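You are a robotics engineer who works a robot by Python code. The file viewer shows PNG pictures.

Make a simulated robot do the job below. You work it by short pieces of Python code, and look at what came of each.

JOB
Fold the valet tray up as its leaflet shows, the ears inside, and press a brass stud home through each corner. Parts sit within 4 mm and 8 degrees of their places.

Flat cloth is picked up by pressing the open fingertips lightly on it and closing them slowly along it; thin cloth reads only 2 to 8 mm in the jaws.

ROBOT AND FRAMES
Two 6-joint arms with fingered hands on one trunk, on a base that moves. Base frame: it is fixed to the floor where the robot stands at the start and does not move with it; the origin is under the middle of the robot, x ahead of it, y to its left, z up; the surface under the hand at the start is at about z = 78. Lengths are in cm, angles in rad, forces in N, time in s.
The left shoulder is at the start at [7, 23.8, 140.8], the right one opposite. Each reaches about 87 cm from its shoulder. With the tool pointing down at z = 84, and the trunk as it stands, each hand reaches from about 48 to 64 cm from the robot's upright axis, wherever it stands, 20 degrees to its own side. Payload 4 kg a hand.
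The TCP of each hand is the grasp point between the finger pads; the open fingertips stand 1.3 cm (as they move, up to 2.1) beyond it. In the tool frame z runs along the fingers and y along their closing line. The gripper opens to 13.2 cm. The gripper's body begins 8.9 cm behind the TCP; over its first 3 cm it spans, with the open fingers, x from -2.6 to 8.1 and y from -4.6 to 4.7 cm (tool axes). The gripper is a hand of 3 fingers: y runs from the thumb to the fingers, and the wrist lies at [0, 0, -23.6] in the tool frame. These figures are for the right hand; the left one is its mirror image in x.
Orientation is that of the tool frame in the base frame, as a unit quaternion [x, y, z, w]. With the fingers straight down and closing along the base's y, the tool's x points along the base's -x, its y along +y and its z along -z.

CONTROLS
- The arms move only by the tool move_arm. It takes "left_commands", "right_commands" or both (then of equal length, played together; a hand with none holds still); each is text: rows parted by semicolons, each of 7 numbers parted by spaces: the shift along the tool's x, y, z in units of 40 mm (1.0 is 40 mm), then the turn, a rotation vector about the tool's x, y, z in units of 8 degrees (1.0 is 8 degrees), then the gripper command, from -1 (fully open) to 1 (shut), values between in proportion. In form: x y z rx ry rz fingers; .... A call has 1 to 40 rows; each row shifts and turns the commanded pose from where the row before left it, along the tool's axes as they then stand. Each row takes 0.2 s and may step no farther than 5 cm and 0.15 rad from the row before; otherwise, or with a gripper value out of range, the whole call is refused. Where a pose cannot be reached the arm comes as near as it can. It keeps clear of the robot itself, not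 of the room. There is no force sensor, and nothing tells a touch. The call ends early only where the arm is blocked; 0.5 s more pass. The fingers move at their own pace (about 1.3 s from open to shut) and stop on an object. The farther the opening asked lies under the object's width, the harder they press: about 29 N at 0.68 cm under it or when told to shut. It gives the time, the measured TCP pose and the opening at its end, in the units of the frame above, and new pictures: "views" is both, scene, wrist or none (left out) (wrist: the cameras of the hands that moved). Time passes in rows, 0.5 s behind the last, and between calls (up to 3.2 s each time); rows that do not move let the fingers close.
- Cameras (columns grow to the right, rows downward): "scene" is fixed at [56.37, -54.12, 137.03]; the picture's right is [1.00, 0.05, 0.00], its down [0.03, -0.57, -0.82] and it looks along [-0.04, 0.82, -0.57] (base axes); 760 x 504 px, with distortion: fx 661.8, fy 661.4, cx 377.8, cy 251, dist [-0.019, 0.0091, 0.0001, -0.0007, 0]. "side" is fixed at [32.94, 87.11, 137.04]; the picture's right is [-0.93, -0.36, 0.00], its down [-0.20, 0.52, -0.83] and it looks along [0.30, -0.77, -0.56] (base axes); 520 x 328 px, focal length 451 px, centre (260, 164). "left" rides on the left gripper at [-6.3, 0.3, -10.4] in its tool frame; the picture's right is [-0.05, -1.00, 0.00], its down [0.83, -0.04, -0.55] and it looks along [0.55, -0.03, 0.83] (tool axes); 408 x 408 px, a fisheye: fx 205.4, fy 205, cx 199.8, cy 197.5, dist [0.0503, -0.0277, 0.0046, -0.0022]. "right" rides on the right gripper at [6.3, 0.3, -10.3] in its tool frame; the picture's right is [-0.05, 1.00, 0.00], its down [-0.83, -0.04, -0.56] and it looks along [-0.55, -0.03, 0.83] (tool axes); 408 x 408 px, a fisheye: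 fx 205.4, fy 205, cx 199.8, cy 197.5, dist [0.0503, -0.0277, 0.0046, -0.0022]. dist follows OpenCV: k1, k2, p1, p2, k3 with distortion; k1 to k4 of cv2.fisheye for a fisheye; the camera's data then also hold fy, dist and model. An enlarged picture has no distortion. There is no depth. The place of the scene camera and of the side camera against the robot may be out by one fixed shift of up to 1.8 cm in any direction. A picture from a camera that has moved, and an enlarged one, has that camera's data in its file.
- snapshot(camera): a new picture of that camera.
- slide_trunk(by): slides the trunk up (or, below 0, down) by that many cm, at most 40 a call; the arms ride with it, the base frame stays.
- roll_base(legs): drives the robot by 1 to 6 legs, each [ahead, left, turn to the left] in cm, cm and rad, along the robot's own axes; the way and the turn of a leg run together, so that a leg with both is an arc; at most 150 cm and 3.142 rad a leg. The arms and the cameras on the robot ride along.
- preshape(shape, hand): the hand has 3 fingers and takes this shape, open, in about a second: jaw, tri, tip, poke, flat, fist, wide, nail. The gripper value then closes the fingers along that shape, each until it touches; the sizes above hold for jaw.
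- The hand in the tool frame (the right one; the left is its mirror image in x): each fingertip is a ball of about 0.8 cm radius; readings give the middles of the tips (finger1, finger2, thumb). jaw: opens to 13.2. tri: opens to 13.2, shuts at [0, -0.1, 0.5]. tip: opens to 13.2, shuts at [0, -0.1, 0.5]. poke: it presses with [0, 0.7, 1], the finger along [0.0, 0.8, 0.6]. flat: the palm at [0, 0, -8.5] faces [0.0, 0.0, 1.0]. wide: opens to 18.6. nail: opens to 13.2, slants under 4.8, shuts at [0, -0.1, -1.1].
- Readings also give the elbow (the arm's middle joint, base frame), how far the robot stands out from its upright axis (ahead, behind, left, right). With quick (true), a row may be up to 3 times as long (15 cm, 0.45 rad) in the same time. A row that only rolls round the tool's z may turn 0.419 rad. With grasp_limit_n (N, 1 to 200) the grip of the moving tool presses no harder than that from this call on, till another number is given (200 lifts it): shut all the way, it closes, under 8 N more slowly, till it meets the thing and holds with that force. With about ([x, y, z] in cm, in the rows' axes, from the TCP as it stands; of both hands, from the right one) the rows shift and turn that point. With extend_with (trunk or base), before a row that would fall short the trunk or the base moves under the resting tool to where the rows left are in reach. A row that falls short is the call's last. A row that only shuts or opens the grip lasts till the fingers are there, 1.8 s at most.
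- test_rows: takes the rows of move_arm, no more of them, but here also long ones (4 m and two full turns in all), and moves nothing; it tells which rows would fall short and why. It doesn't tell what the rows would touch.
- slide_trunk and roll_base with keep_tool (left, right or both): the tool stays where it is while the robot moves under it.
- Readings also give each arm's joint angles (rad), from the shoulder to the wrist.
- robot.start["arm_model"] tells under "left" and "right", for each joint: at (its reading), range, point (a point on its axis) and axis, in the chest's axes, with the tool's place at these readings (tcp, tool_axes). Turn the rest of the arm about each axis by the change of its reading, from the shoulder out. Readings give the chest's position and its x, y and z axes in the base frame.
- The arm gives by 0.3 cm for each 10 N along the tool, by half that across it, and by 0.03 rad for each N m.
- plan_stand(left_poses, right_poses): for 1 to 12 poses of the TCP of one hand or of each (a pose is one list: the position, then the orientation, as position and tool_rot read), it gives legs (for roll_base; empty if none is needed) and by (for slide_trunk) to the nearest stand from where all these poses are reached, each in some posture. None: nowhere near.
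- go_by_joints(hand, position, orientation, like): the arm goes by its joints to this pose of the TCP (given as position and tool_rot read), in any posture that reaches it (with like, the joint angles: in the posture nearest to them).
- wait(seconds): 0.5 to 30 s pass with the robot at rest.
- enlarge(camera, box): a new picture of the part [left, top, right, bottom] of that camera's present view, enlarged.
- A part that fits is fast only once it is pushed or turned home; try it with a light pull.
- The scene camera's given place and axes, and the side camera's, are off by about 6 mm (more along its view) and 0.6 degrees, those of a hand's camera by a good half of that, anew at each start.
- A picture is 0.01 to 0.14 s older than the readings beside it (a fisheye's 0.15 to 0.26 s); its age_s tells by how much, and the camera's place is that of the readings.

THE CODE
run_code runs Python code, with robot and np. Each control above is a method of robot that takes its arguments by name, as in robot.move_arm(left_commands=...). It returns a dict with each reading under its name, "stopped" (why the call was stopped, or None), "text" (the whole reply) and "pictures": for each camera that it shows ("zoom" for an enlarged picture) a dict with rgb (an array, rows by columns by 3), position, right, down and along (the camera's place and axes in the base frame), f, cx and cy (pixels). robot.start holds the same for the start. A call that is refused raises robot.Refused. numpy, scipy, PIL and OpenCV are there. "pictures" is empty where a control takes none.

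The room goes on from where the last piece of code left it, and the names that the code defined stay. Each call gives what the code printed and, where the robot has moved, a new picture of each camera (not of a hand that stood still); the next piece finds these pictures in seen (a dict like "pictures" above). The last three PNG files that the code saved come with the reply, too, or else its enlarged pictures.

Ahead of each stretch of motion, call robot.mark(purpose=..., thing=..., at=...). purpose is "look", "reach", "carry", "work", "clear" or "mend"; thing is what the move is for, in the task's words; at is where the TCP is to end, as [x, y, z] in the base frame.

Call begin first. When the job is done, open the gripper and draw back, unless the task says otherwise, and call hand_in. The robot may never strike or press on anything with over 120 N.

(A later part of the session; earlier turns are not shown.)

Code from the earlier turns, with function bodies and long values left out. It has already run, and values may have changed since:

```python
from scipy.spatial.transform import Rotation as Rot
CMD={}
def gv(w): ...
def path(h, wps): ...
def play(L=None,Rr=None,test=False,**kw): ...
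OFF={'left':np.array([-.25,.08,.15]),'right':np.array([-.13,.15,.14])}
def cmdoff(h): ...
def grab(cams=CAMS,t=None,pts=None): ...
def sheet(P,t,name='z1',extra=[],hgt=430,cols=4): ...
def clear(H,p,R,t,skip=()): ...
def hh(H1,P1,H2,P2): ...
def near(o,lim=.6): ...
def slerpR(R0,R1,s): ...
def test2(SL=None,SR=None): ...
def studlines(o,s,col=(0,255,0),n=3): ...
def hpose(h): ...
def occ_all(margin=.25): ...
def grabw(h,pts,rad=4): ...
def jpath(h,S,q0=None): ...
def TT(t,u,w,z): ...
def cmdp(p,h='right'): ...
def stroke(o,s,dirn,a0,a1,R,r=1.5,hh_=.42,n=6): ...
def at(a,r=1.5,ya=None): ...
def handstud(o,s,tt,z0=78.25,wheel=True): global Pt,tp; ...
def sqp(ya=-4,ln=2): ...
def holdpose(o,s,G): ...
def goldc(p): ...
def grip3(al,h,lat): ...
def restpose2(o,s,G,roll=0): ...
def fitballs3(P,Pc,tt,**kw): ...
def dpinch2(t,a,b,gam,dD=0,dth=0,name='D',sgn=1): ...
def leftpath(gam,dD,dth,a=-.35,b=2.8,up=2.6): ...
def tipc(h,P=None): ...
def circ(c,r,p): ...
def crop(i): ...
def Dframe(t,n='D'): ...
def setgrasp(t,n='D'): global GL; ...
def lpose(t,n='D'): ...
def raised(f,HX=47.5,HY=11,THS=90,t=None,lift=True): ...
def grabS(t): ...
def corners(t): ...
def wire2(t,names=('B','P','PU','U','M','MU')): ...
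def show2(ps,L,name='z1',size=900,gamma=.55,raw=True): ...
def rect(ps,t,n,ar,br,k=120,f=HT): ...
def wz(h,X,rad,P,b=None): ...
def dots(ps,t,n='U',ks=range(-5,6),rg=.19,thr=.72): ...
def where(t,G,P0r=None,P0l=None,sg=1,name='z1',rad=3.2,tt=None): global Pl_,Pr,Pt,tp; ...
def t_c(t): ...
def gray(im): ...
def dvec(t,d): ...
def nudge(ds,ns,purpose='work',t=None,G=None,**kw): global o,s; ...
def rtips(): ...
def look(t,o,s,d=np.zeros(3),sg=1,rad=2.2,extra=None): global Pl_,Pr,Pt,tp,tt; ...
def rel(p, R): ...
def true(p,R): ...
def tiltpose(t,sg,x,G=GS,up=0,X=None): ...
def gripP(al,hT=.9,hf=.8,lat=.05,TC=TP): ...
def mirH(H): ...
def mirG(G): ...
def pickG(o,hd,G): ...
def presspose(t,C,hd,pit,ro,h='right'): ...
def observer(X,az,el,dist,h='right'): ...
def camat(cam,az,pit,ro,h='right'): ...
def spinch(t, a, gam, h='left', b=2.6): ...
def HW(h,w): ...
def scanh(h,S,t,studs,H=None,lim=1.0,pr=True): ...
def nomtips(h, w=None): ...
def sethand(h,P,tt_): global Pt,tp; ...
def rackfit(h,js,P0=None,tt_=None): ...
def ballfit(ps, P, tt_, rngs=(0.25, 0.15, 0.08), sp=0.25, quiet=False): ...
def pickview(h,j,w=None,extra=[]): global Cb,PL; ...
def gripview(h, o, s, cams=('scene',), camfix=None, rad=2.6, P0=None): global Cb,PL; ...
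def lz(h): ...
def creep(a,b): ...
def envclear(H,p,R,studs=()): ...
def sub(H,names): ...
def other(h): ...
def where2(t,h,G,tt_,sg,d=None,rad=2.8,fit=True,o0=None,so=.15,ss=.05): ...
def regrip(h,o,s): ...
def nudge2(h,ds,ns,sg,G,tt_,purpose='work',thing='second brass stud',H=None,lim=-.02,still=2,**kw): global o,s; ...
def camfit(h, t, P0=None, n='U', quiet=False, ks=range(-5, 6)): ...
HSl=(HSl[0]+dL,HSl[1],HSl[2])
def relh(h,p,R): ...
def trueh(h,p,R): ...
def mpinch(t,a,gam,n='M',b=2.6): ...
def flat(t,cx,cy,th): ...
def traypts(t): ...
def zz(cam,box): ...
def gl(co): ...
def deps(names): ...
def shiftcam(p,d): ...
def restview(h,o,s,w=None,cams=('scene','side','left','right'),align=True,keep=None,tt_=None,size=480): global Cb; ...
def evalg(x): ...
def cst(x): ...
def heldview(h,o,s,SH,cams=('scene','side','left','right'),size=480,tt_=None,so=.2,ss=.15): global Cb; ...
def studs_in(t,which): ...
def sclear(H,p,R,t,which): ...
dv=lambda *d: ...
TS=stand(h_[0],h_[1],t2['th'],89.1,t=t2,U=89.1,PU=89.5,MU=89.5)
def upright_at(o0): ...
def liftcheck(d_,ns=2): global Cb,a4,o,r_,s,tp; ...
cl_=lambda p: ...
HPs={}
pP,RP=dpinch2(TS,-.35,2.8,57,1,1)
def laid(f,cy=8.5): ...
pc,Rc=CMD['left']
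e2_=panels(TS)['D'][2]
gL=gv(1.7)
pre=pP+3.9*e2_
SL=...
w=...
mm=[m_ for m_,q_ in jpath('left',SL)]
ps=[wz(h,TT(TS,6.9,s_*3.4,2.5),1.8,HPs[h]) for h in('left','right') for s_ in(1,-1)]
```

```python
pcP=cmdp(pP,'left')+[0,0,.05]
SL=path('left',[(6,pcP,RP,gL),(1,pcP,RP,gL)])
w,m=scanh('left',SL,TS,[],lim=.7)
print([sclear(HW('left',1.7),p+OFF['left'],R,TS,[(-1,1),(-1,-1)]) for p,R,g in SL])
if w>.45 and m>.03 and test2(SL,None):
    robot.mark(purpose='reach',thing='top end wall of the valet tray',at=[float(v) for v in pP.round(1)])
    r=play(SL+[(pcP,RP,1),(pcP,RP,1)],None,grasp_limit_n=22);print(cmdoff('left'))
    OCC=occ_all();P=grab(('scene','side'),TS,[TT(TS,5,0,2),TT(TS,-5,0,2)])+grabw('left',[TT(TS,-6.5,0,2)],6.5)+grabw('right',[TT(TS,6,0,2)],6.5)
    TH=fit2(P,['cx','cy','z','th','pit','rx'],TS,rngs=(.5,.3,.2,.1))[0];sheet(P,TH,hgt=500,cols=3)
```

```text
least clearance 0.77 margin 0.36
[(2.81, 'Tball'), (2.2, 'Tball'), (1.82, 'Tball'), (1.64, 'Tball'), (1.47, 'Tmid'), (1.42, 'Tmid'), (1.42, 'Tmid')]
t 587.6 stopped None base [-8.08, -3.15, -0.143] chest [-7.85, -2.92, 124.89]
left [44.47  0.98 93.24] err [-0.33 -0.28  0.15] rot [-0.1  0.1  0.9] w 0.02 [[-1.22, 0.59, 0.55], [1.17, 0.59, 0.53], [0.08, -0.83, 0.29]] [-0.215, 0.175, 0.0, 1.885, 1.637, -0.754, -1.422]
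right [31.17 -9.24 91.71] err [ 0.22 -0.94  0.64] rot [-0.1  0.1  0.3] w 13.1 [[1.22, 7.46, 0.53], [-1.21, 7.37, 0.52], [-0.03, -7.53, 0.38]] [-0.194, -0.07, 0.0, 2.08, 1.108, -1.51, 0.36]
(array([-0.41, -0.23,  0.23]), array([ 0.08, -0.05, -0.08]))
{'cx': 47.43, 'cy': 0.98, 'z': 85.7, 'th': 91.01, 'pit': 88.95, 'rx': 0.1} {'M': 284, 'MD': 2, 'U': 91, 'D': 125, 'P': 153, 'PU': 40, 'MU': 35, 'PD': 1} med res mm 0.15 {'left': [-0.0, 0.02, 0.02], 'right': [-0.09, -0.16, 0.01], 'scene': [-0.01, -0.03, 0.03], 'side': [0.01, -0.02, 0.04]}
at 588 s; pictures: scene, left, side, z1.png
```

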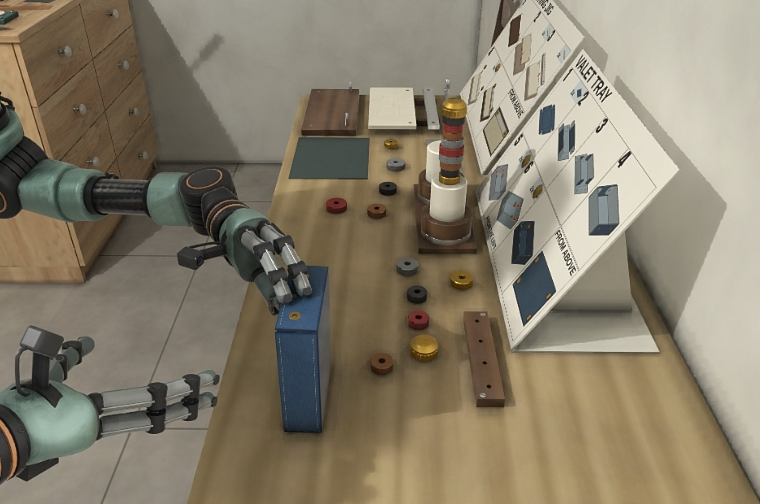

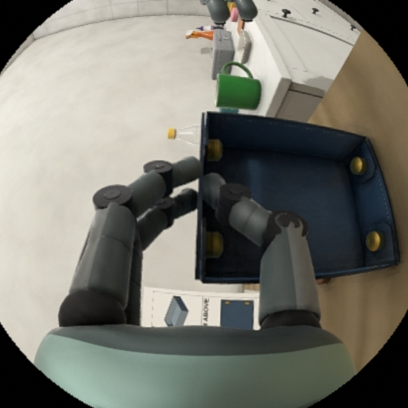

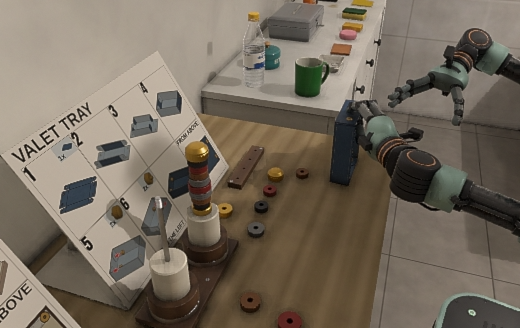

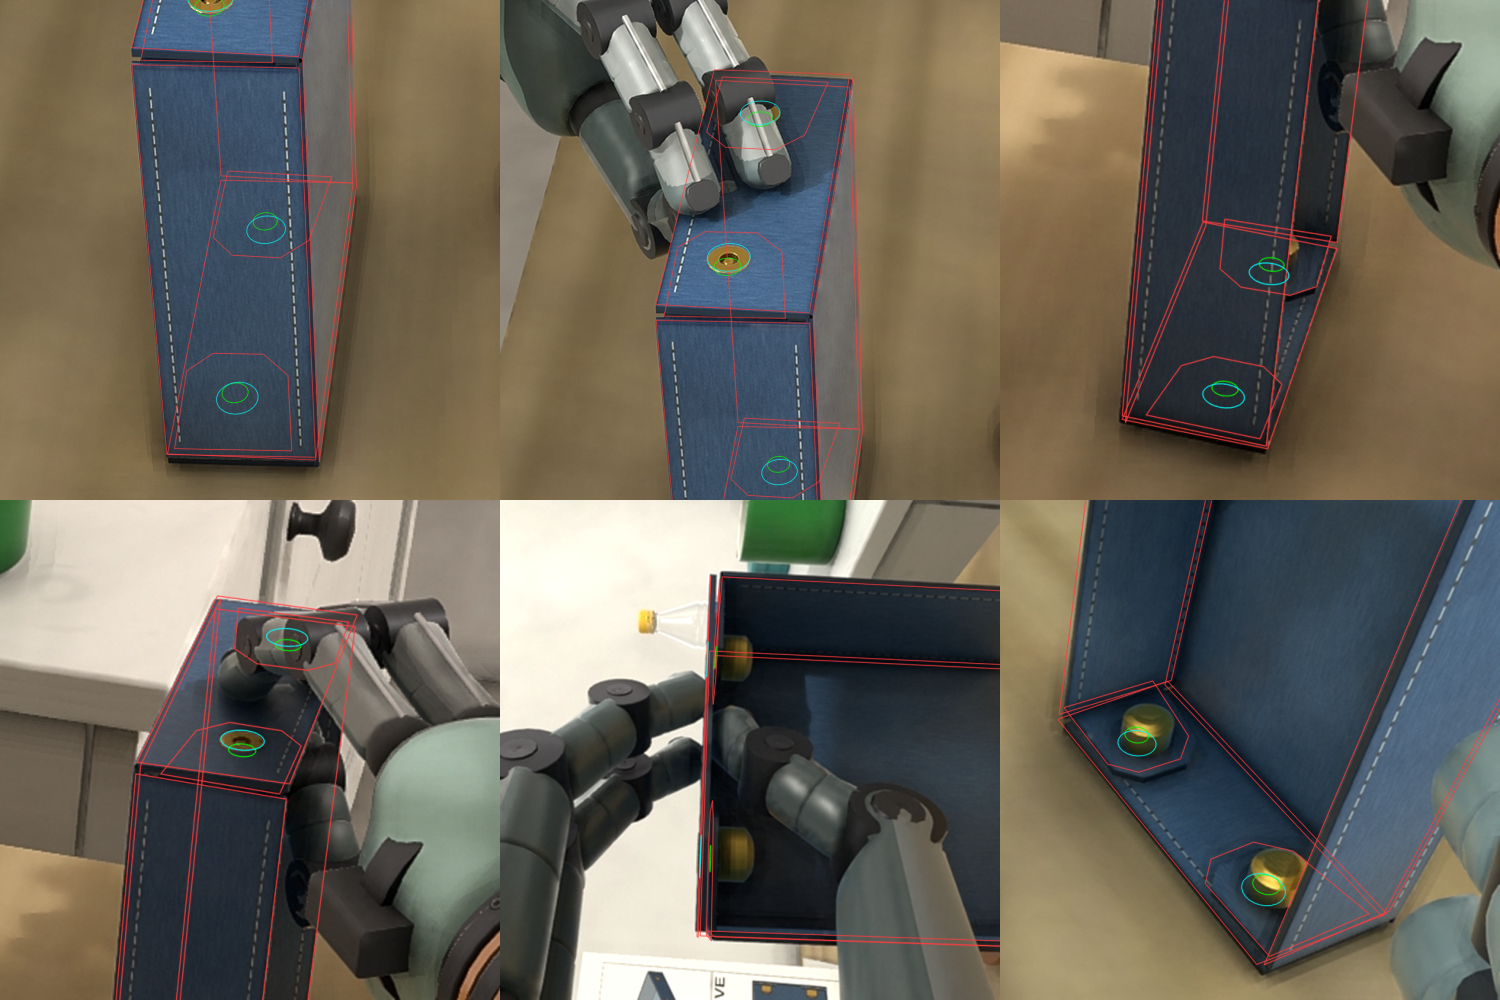

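```python
OFF['left']=np.array([-.38,-.25,.2]);setgrasp(TH)
CX,CY=42.7,10.
TFn=dict(flat(TH,CX,CY,90),U=89.5)
def layT(f,sy,lift):
    t=dict(TFn,cy=TH['cy']+(CY-TH['cy'])*sy);ts=raised(f,47.45,t['cy'],TH['th'],t=t);ts['pit']=ts['pit'];ts['z']+=lift;return ts
n=18;v=np.minimum(np.minimum(np.arange(1,n+1)/2.5,(n+1-np.arange(1,n+1))/2.5),1);ss_=np.cumsum(v)/v.sum()
f0=TH['pit']/90;sm=lambda x:np.clip(x,0,1)**2*(3-2*np.clip(x,0,1))
Ts=[layT(f0,0,.35),layT(f0,0,.9)]+[layT(f0*(1-x),sm(x/.75),1.2+.3*np.sin(np.pi*x)) for x in ss_]
SL=[(cmdp(lpose(t)[0],'left'),lpose(t)[1],1) for t in Ts]
print(SL[0][0]-CMD['left'][0],np.degrees(Rot.from_matrix(SL[0][1]@CMD['left'][1].T).as_rotvec()))
wm=9
for (p,R,g),t in zip(SL,Ts):
    e=envclear(HW('left',.3),p+OFF['left'],R,[]);c=clear(HW('right',13.2),*hpose('right'),t);o_=hh(HW('left',.3),(p+OFF['left'],R),HW('right',13.2),hpose('right'))
    Xt=traypts(t);et=envclear((Xt,np.full(len(Xt),.1),np.array(['tray']*len(Xt))),np.zeros(3),np.eye(3),[])
    print((p+OFF['left']).round(1),near(e,3),near(et,3),round(min(x_[0] for x_ in c.values()),1),o_[0])
mm=[m_ for m_,q_ in jpath('left',SL)];print(mm,test2(SL,None))
pe,Re=lpose(TFn);print(pe,[near(envclear(HW('left',w_),pe,Re,[]),4) for w_ in(.3,1.7)])
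```

```text
[-0.08054951  0.01690406  0.30134807] [-1.04840506e-01  1.07878410e-05 -1.17911980e-02]
[44.3  1.  93.6] {} {'table': (0.35, 'tray')} 7.2 10.81
[44.3  1.  94.1] {} {'table': (0.9, 'tray')} 7.2 10.92
[44.4  1.1 94.6] {} {'table': (1.22, 'tray')} 7.2 11.11
[44.6  1.3 94.7] {} {'table': (1.27, 'tray')} 7.4 11.47
[44.8  1.8 94.8] {} {'table': (1.32, 'tray')} 7.8 12.11
[45.   2.6 94.8] {} {'table': (1.37, 'tray')} 8.3 12.93
[45.3  3.6 94.6] {} {'table': (1.42, 'tray')} 9.0 13.87
[45.6  4.6 94.3] {} {'table': (1.45, 'tray')} 9.0 14.91
[45.9  5.7 93.8] {} {'table': (1.48, 'tray')} 9.0 15.99
[46.3  6.8 93.2] {} {'table': (1.49, 'tray')} 9.0 17.09
[46.7  7.8 92.4] {} {'table': (1.5, 'tray')} 9.0 18.16
[47.1  8.7 91.6] {} {'table': (1.49, 'tray')} 9.0 19.17
[47.5  9.5 90.6] {} {'table': (1.48, 'tray')} 9.0 20.07
[47.9 10.  89.5] {} {'table': (1.45, 'tray')} 9.0 20.83
[48.3 10.1 88.3] {} {'table': (1.42, 'tray')} 9.0 21.4
[48.8 10.1 87. ] {} {'table': (1.37, 'tray')} 9.0 21.89
[49.2 10.1 85.7] {} {'table': (1.32, 'tray')} 9.0 22.46
[49.7 10.1 84.2] {} {'wash': (2.61, 'tray'), 'table': (1.27, 'tray')} 9.0 23.08
[50.  10.1 83.1] {'table': (2.94, 'f-1nail')} {'wash': (1.89, 'tray'), 'table': (1.22, 'tray')} 9.0 23.56
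[50.2 10.1 82.5] {'wash': (2.82, 'f-1nail'), 'table': (2.31, 'f-1nail')} {'wash': (1.72, 'tray'), 'table': (1.2, 'tray')} 9.0 23.8
[0.37, 0.37, 0.38, 0.4, 0.44, 0.48, 0.51, 0.52, 0.54, 0.58, 0.62, 0.68, 0.7, 0.68, 0.66, 0.59, 0.53, 0.47, 0.43, 0.41] True
[50.23501621 10.09288298 81.28869982] [{'cap': (3.95, 'f-1mid'), 'wash': (2.3, 'f-1nail'), 'table': (1.11, 'f-1nail')}, {'cap': (3.49, 'f-1mid'), 'wash': (1.96, 'f-1nail'), 'table': (1.12, 'f-1nail')}]
at 588 s; pictures: scene, side
```

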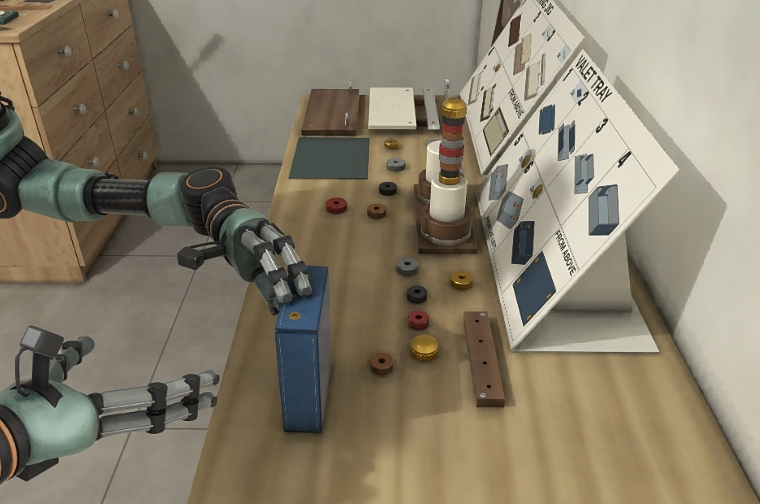

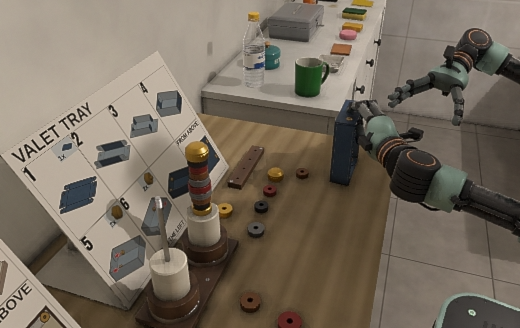

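```python
robot.mark(purpose='carry',thing='valet tray',at=[float(v) for v in pe.round(1)])
pl_,Rl_,_=SL[-1]
r=play(SL+[(pl_-[0,0,.3],Rl_,1),(pl_-[0,0,.4],Rl_,1)],None);print(cmdoff('left'))
T2=dict(TFn,z=78.15+.8)
OCC=occ_all();P=grab(('scene','side'),T2,[TT(T2,5,0,2),TT(T2,-5,0,2)])+grabw('left',[TT(T2,5,0,2)],6.5)+grabw('right',[TT(T2,0,0,2)],9)
T2=fit2(P,['cx','cy','z','th','pit','rx'],T2,rngs=(.7,.4,.2,.1))[0];sheet(P,T2,hgt=560,cols=3)
```

```text
t 592.5 stopped None base [-8.08, -3.15, -0.143] chest [-7.65, -3.01, 124.74]
left [50.11 10.23 82.03] err [-0.51 -0.11  0.14] rot [0.1 0.4 0.7] w 0.02 [[-1.2, 0.43, 0.53], [1.17, 0.59, 0.53], [0.08, -0.83, 0.29]] [0.394, 0.356, 0.0, 1.154, 1.306, -1.553, 0.0]
right [31.16 -9.19 91.7 ] err [ 0.21 -0.89  0.63] rot [-0.2  0.1  0.1] w 13.1 [[1.22, 7.46, 0.53], [-1.21, 7.37, 0.52], [-0.03, -7.53, 0.38]] [-0.197, -0.07, 0.0, 2.082, 1.108, -1.51, 0.358]
(array([-0.48, -0.21,  0.21]), array([-0.02,  0.1 , -0.07]))
{'cx': 42.45, 'cy': 9.93, 'z': 78.82, 'th': 87.66, 'pit': 2.67, 'rx': -0.5} {'P': 241, 'PU': 30, 'M': 428, 'MU': 23, 'U': 40, 'MD': 12, 'D': 28} med res mm 0.14 {'left': [-0.19, -0.48, -0.21], 'right': [-0.09, -0.38, 0.01], 'scene': [-0.05, 0.03, 0.12], 'side': [0.0, 0.0, 0.0]}
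at 592 s; pictures: scene, left, side, z1.png
```

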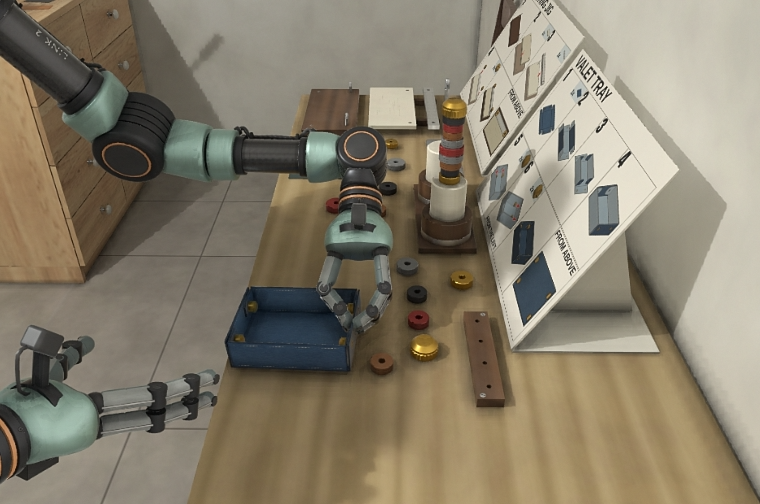

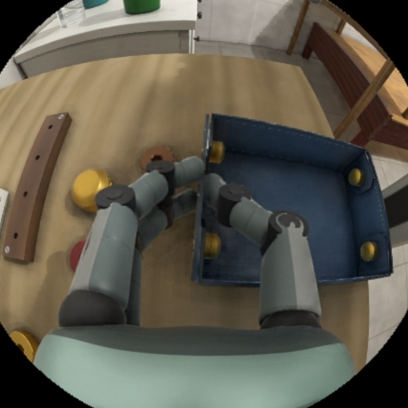

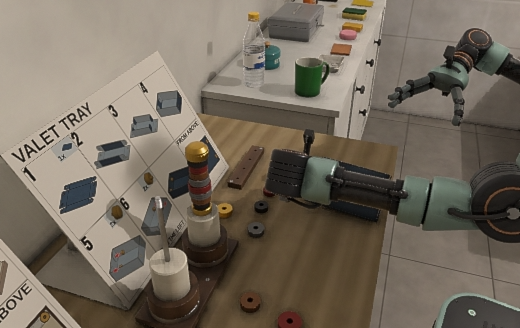

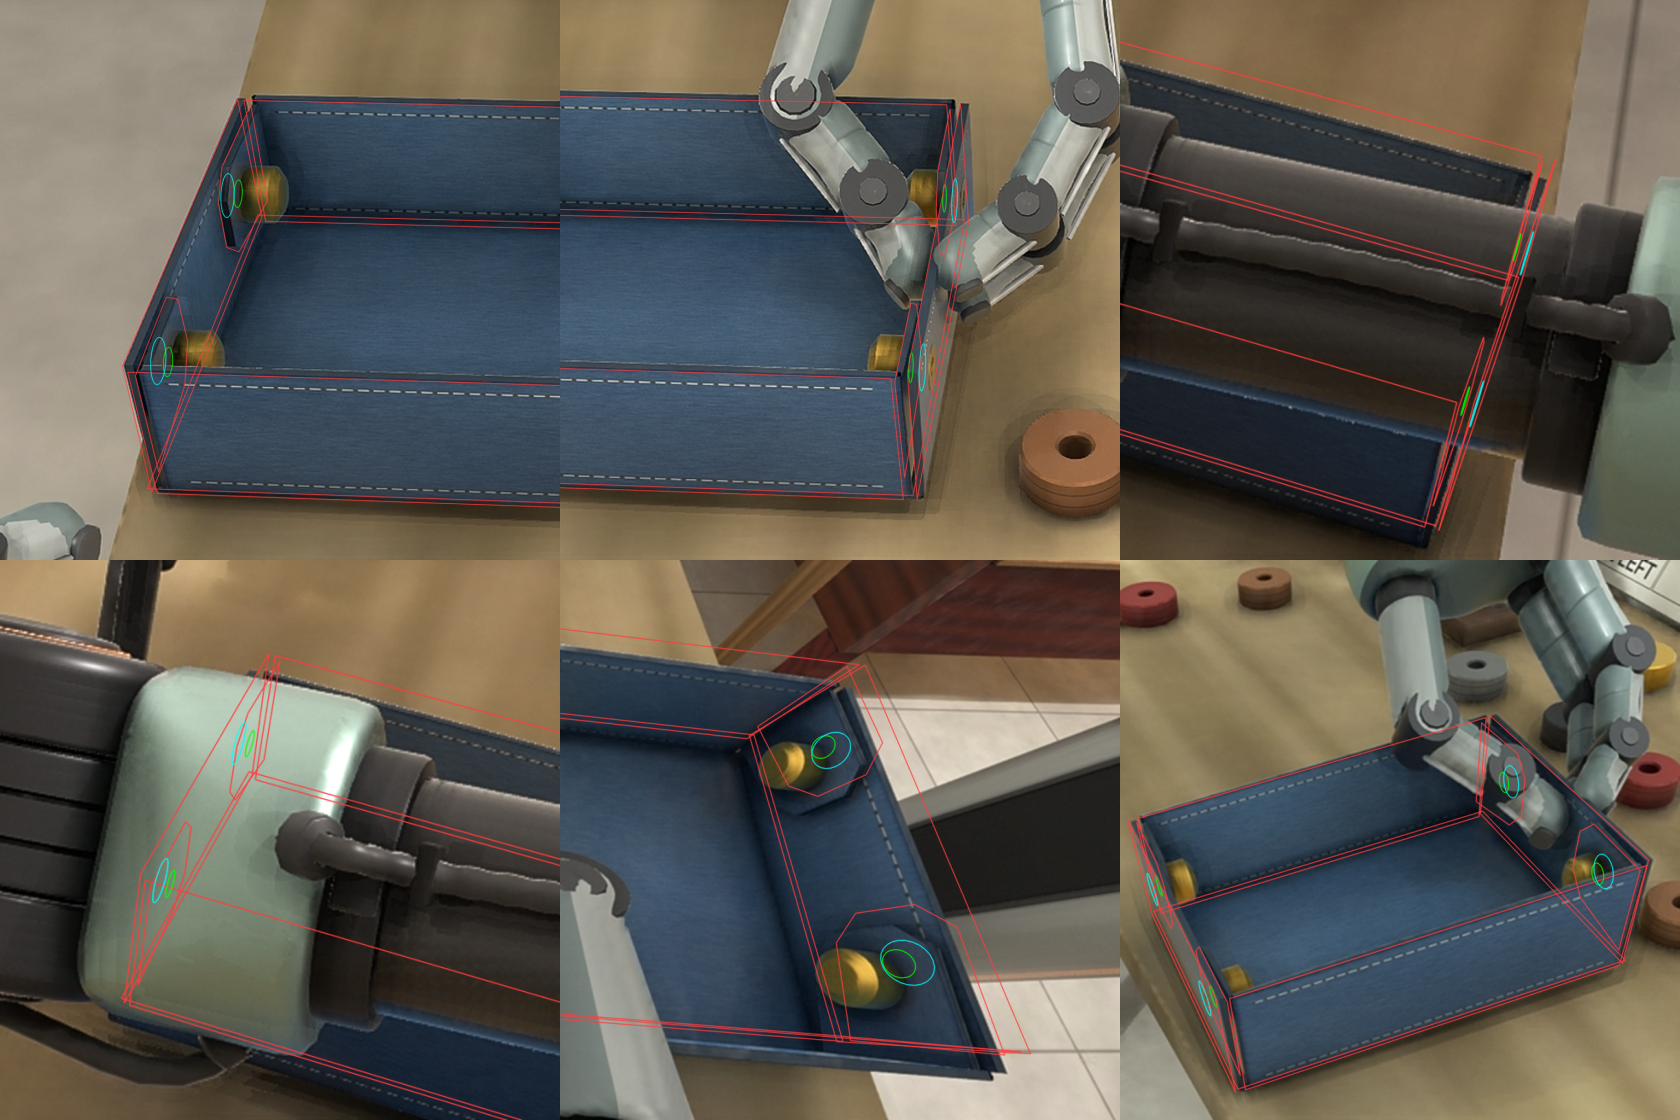

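```python
p1,R1=CMD['left'];OFF['left']=np.array([-.49,-.18,.18])
S1=path('left',[(3,p1+[.1,0,-.8],None,1),(1,None,None,None)])
print(near(envclear(HW('left',1.7),S1[-1][0]+OFF['left'],R1,[]),3))
if test2(S1):
    robot.mark(purpose='carry',thing='valet tray',at=[float(v) for v in (S1[-1][0]+OFF['left']).round(1)])
    r=play(S1,None);print(cmdoff('left'))
    T3=dict(TFn,th=89.)
    OCC=occ_all();P=grab(('scene','side'),T3,[TT(T3,5,0,2),TT(T3,-5,0,2)])+grabw('left',[TT(T3,5,0,2)],6.5)+grabw('right',[TT(T3,0,0,2)],9)
    T3=fit2(P,['cx','cy','z','th','pit','rx'],T3,rngs=(.5,.3,.2,.1))[0];sheet(P,T3,hgt=560,cols=3)
```

```text
{'wash': (2.02, 'f-1nail'), 'table': (1.1, 'f-1nail')}
t 593.4 stopped None base [-8.08, -3.15, -0.143] chest [-7.69, -3.03, 124.75]
left [50.09 10.16 81.26] err [-0.63 -0.18  0.17] rot [-0.1  0.3  0.8] w 0.01 [[-1.2, 0.43, 0.53], [1.17, 0.59, 0.53], [0.08, -0.83, 0.29]] [0.401, 0.351, 0.0, 1.119, 1.3, -1.546, -0.024]
right [31.14 -9.2  91.72] err [ 0.19 -0.9   0.65] rot [-0.2  0.1  0.2] w 13.1 [[1.22, 7.46, 0.53], [-1.21, 7.37, 0.52], [-0.03, -7.53, 0.38]] [-0.195, -0.07, 0.0, 2.082, 1.108, -1.51, 0.358]
(array([-0.48, -0.21,  0.21]), array([-0.14,  0.03, -0.04]))
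{'cx': 42.68, 'cy': 10.04, 'z': 78.46, 'th': 87.06, 'pit': 0.11, 'rx': -0.5} {'P': 243, 'PU': 71, 'M': 422, 'MU': 42, 'U': 103, 'PD': 9, 'MD': 14, 'D': 42} med res mm 0.14 {'left': [0.0, -0.54, -0.17], 'right': [0.42, -0.39, -0.09], 'scene': [-0.01, 0.02, 0.14], 'side': [0.0, 0.0, 0.0]}
at 593 s; pictures: scene, left, side, z1.png
```

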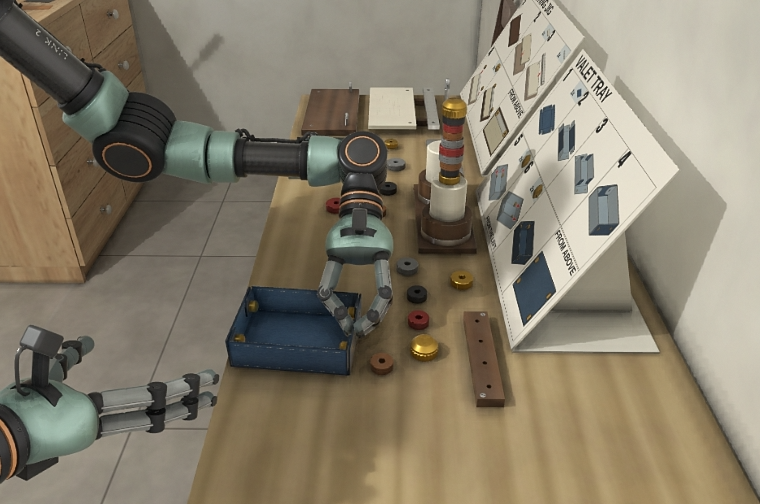

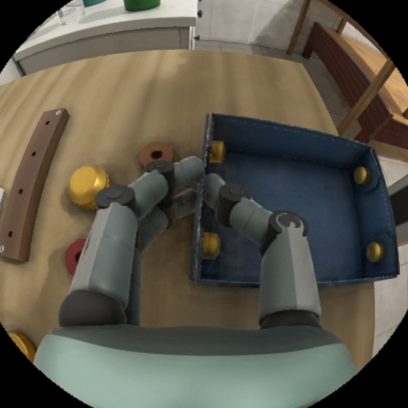

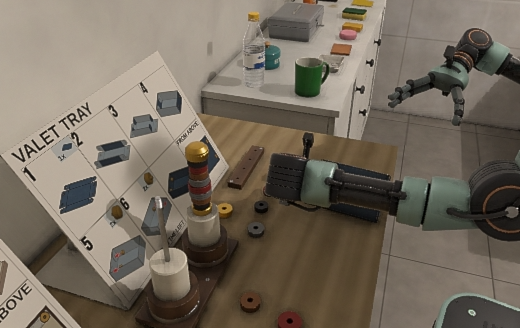

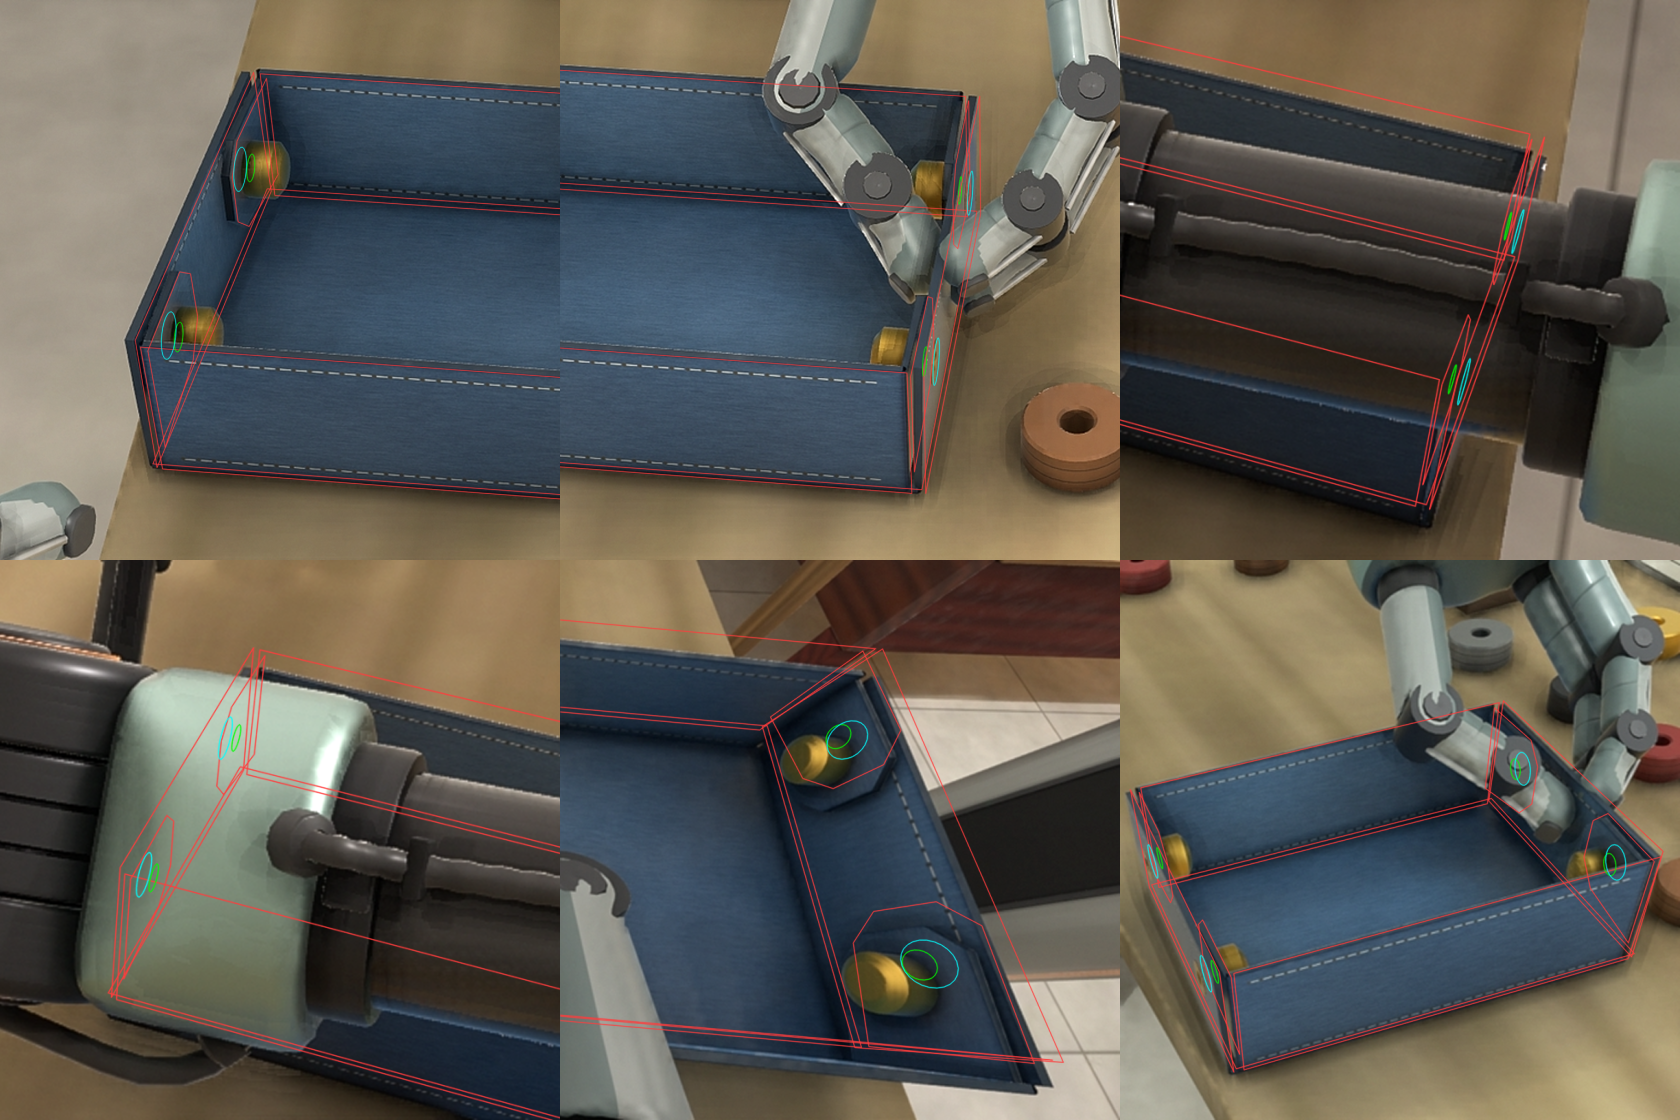

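```python
p1,R1=CMD['left'];OFF['left']=np.array([-.55,-.2,.18])
T3=dict(TFn,cx=42.55,cy=10.4,th=87.2)
S1=path('left',[(3,p1,None,gv(1.7)),(1,p1+[0,0,.15],None,gv(1.7)),(4,p1+[0,.1,4.2],None,gv(1.7)),(3,p1+[-2,2.5,9.5],None,gv(4)),(7,p1+[-13,11,16.5],None,-1),(1,None,None,None)])
for i,(p,R,g) in enumerate(S1):
    H=HW('left',(1-g)*6.6);P_=(p+OFF['left'],R);print(i,P_[0].round(1),near(clear(H,*P_,T3),1.5),near(envclear(H,*P_,[]),3),sclear(H,*P_,T3,[(-1,1),(-1,-1)]))
mm=[m_ for m_,q_ in jpath('left',S1)];print(mm,test2(S1))
```

```text
0 [50.2 10.1 81.3] {'B': (1.38, 'f-1ball'), 'P': (1.18, 'Tprox'), 'PD': (1.15, 'Tdist'), 'MD': (0.98, 'Tball'), 'D': (0.15, 'Tball'), 'table': (1.09, 'f-1nail')} {'wash': (2.31, 'f-1nail'), 'table': (1.09, 'f-1nail')} (1.24, 'Tmid')
1 [50.2 10.1 81.3] {'P': (1.18, 'Tprox'), 'PD': (1.32, 'Tdist'), 'MD': (1.08, 'Tball'), 'D': (0.4, 'Tball'), 'table': (1.09, 'f-1nail')} {'wash': (2.17, 'f-1nail'), 'table': (1.09, 'f-1nail')} (1.35, 'Tmid')
2 [50.2 10.1 81.3] {'P': (1.18, 'Tprox'), 'MD': (1.24, 'Tball'), 'D': (0.7, 'Tball'), 'table': (1.1, 'f-1nail')} {'wash': (2.03, 'f-1nail'), 'table': (1.1, 'f-1nail')} (1.5, 'Tball')
3 [50.2 10.1 81.4] {'P': (1.3, 'Tprox'), 'MD': (1.24, 'Tball'), 'D': (0.71, 'Tball'), 'table': (1.25, 'f-1nail')} {'wash': (2.07, 'f-1nail'), 'table': (1.25, 'f-1nail')} (1.52, 'Tball')
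4 [50.2 10.1 81.9] {'MD': (1.26, 'Tball'), 'D': (0.71, 'Tball')} {'wash': (2.3, 'f-1nail'), 'table': (1.77, 'f-1nail')} (1.65, 'Tball')
5 [50.2 10.2 82.9] {'D': (0.74, 'Tball')} {'wash': (2.82, 'f-1nail'), 'table': (2.74, 'f-1nail')} (2.09, 'Tball')
6 [50.2 10.2 84.1] {'D': (0.96, 'f-1ball')} {} (2.83, 'f-1ball')
7 [50.2 10.2 85.5] {} {} (3.59, 'f-1ball')
8 [49.8 10.7 87.1] {} {} (4.68, 'f-1ball')
9 [49.1 11.6 89.1] {} {} (6.04, 'f-1ball')
10 [48.2 12.6 90.8] {} {} (7.44, 'f-1ball')
11 [46.9 13.8 92.1] {} {} (8.7, 'f-1nail')
12 [45.1 15.3 93.5] {} {} (10.18, 'f-1nail')
13 [43.  16.9 94.8] {} {} (11.87, 'f-1nail')
14 [40.8 18.5 96. ] {} {} (13.65, 'f-1nail')
15 [39.  19.8 96.9] {} {} (15.27, 'f-1nail')
16 [37.7 20.8 97.5] {} {} (16.4, 'f-1nail')
17 [37.2 21.1 97.8] {} {} (16.77, 'f-1nail')
18 [37.2 21.1 97.8] {} {} (16.77, 'f-1nail')
[0.42, 0.42, 0.42, 0.42, 0.41, 0.4, 0.39, 0.38, 0.36, 0.35, 0.35, 0.36, 0.4, 0.46, 0.56, 0.68, 0.58, 0.43, 0.43] True
at 593 s; pictures: scene, side
```

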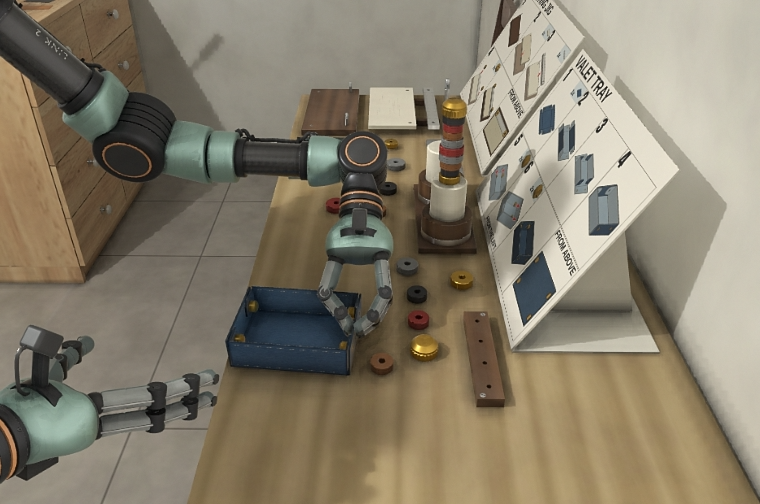

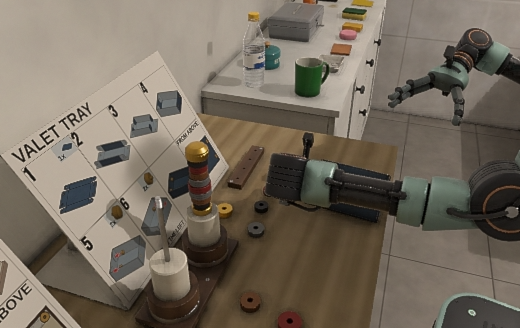

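```python
robot.mark(purpose='clear',thing='valet tray',at=[float(v) for v in (S1[-1][0]+OFF['left']).round(1)])
r=play(S1,None);print(cmdoff('left'))
OCC=occ_all();P=grab(('scene','side'),T3,[TT(T3,5,0,2),TT(T3,-5,0,2)])+grabw('left',[TT(T3,0,0,2)],9)+grabw('right',[TT(T3,0,0,2)],9)
T4=fit2(P,['cx','cy','th','P','M','U','D'],T3,rngs=(.5,.3,.2,.1))[0];sheet(P,T4,hgt=560,cols=3);corners(T4)
```

```text
t 598.7 stopped None base [-8.08, -3.15, -0.143] chest [-7.79, -2.88, 124.53]
left [37.2  21.01 97.53] err [-0.52 -0.33 -0.06] rot [-0.3  0.2  0.4] w 13.15 [[-1.19, 7.43, 0.54], [1.12, 7.38, 0.48], [0.01, -7.45, 0.37]] [-0.417, 1.573, 0.0, 1.869, 2.555, -0.965, -0.113]
right [31.22 -9.2  91.43] err [ 0.27 -0.9   0.36] rot [-0.2  0.1  0.2] w 13.1 [[1.22, 7.46, 0.53], [-1.21, 7.37, 0.52], [-0.03, -7.53, 0.38]] [-0.192, -0.07, 0.0, 2.089, 1.107, -1.513, 0.367]
(array([-0.64, -0.29,  0.09]), array([ 0.13, -0.03, -0.16]))
{'cx': 42.57, 'cy': 10.36, 'th': 87.12, 'P': 87.8, 'M': 89.64, 'U': 85.72, 'D': 89.56} {'P': 535, 'PU': 49, 'M': 434, 'MU': 8, 'U': 42, 'MD': 66, 'D': 113, 'PD': 61} med res mm 0.1 {'left': [0.17, 0.12, -0.01], 'right': [-0.02, -0.28, 0.07], 'scene': [0.03, 0.03, 0.0], 'side': [-0.01, -0.0, 0.03]}
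U corners (outer face) [array([35.26, 16.23, 78.14]), array([34.95, 16.25, 82.33]), array([34.71,  5.24, 78.14]), array([34.39,  5.26, 82.33])]
at 599 s; pictures: scene, left, side, z1.png
```

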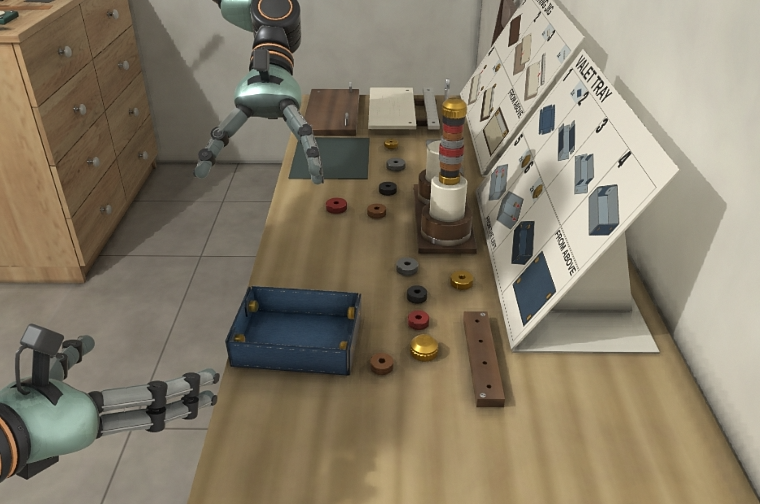

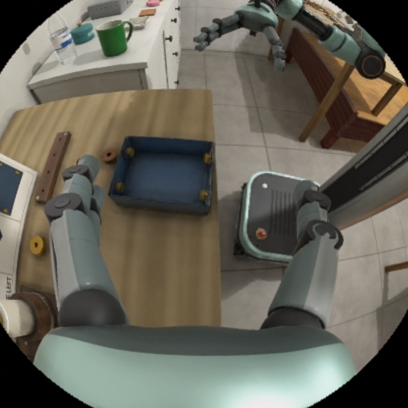

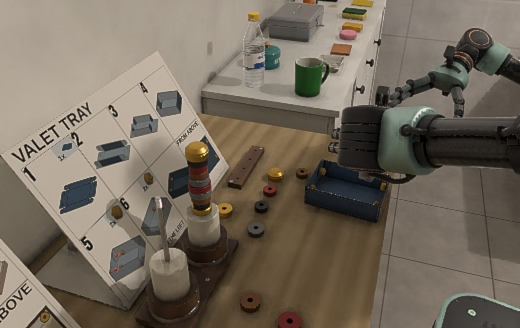

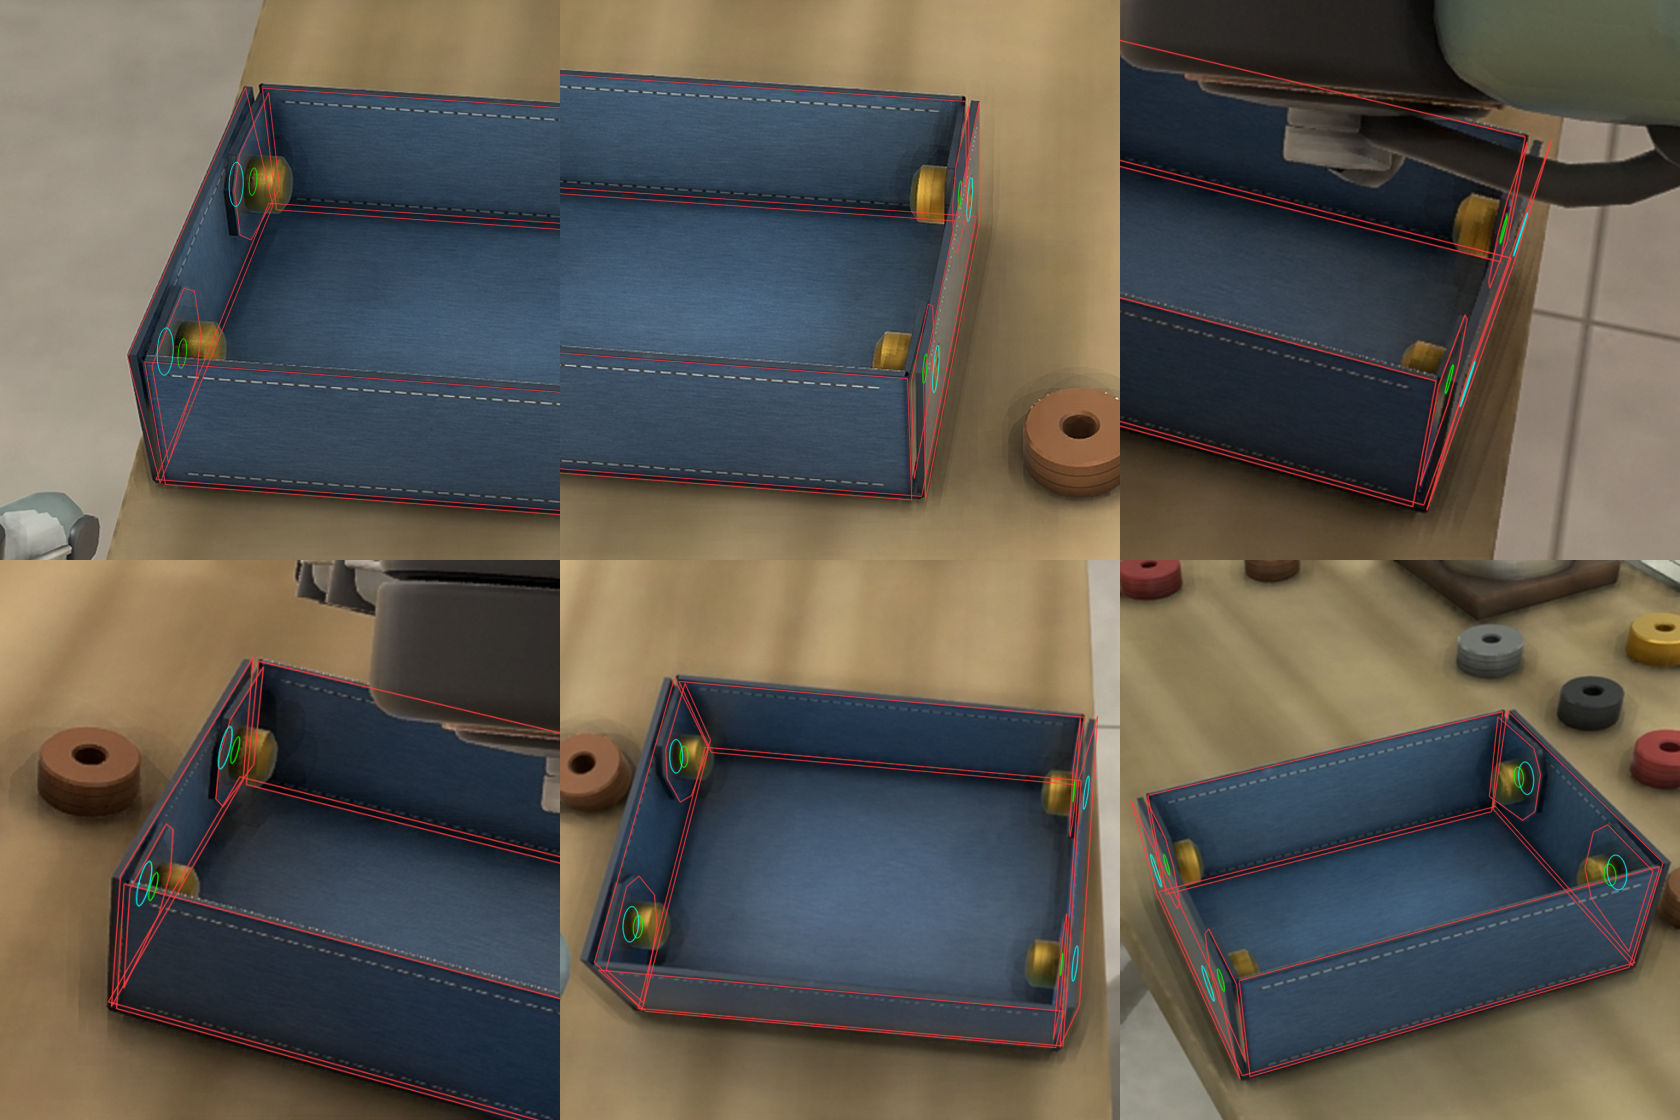

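```python
HPs['left']=hpose('left');HPs['right']=hpose('right')
ps=[wz(h,TT(T4,e_*7.0,s_*3.4,2.5),2.2,HPs[h]) for h in('left','right') for e_ in(1,-1) for s_ in(1,-1)]
from PIL import Image
ims=[np.array(Image.fromarray(np.asarray(p['rgb']).astype('uint8')).resize((420,420),Image.LANCZOS)) for p in ps]
def gam(a): return (255*(a/255.)**.6).astype('uint8')
Image.fromarray(gam(np.vstack([np.hstack(ims[:4]),np.hstack(ims[4:])]))).save('c1.png')
a=robot.start['pictures']['scene']['rgb'];b=robot.snapshot(camera='scene')['pictures']['scene']['rgb']
Image.fromarray(np.hstack([a,b]).astype('uint8')).save('c2.png')
l1=zz('side',[0,45,240,325])['rgb'];l2=zz('scene',[470,40,690,360])['rgb']
rs=lambda x:np.array(Image.fromarray(x).resize((int(x.shape[1]*900/x.shape[0]),900),Image.LANCZOS))
Image.fromarray(np.hstack([rs(l1),rs(l2)])).save('c3.png')
```

```text
at 599 s; pictures: c1.png, c2.png
```

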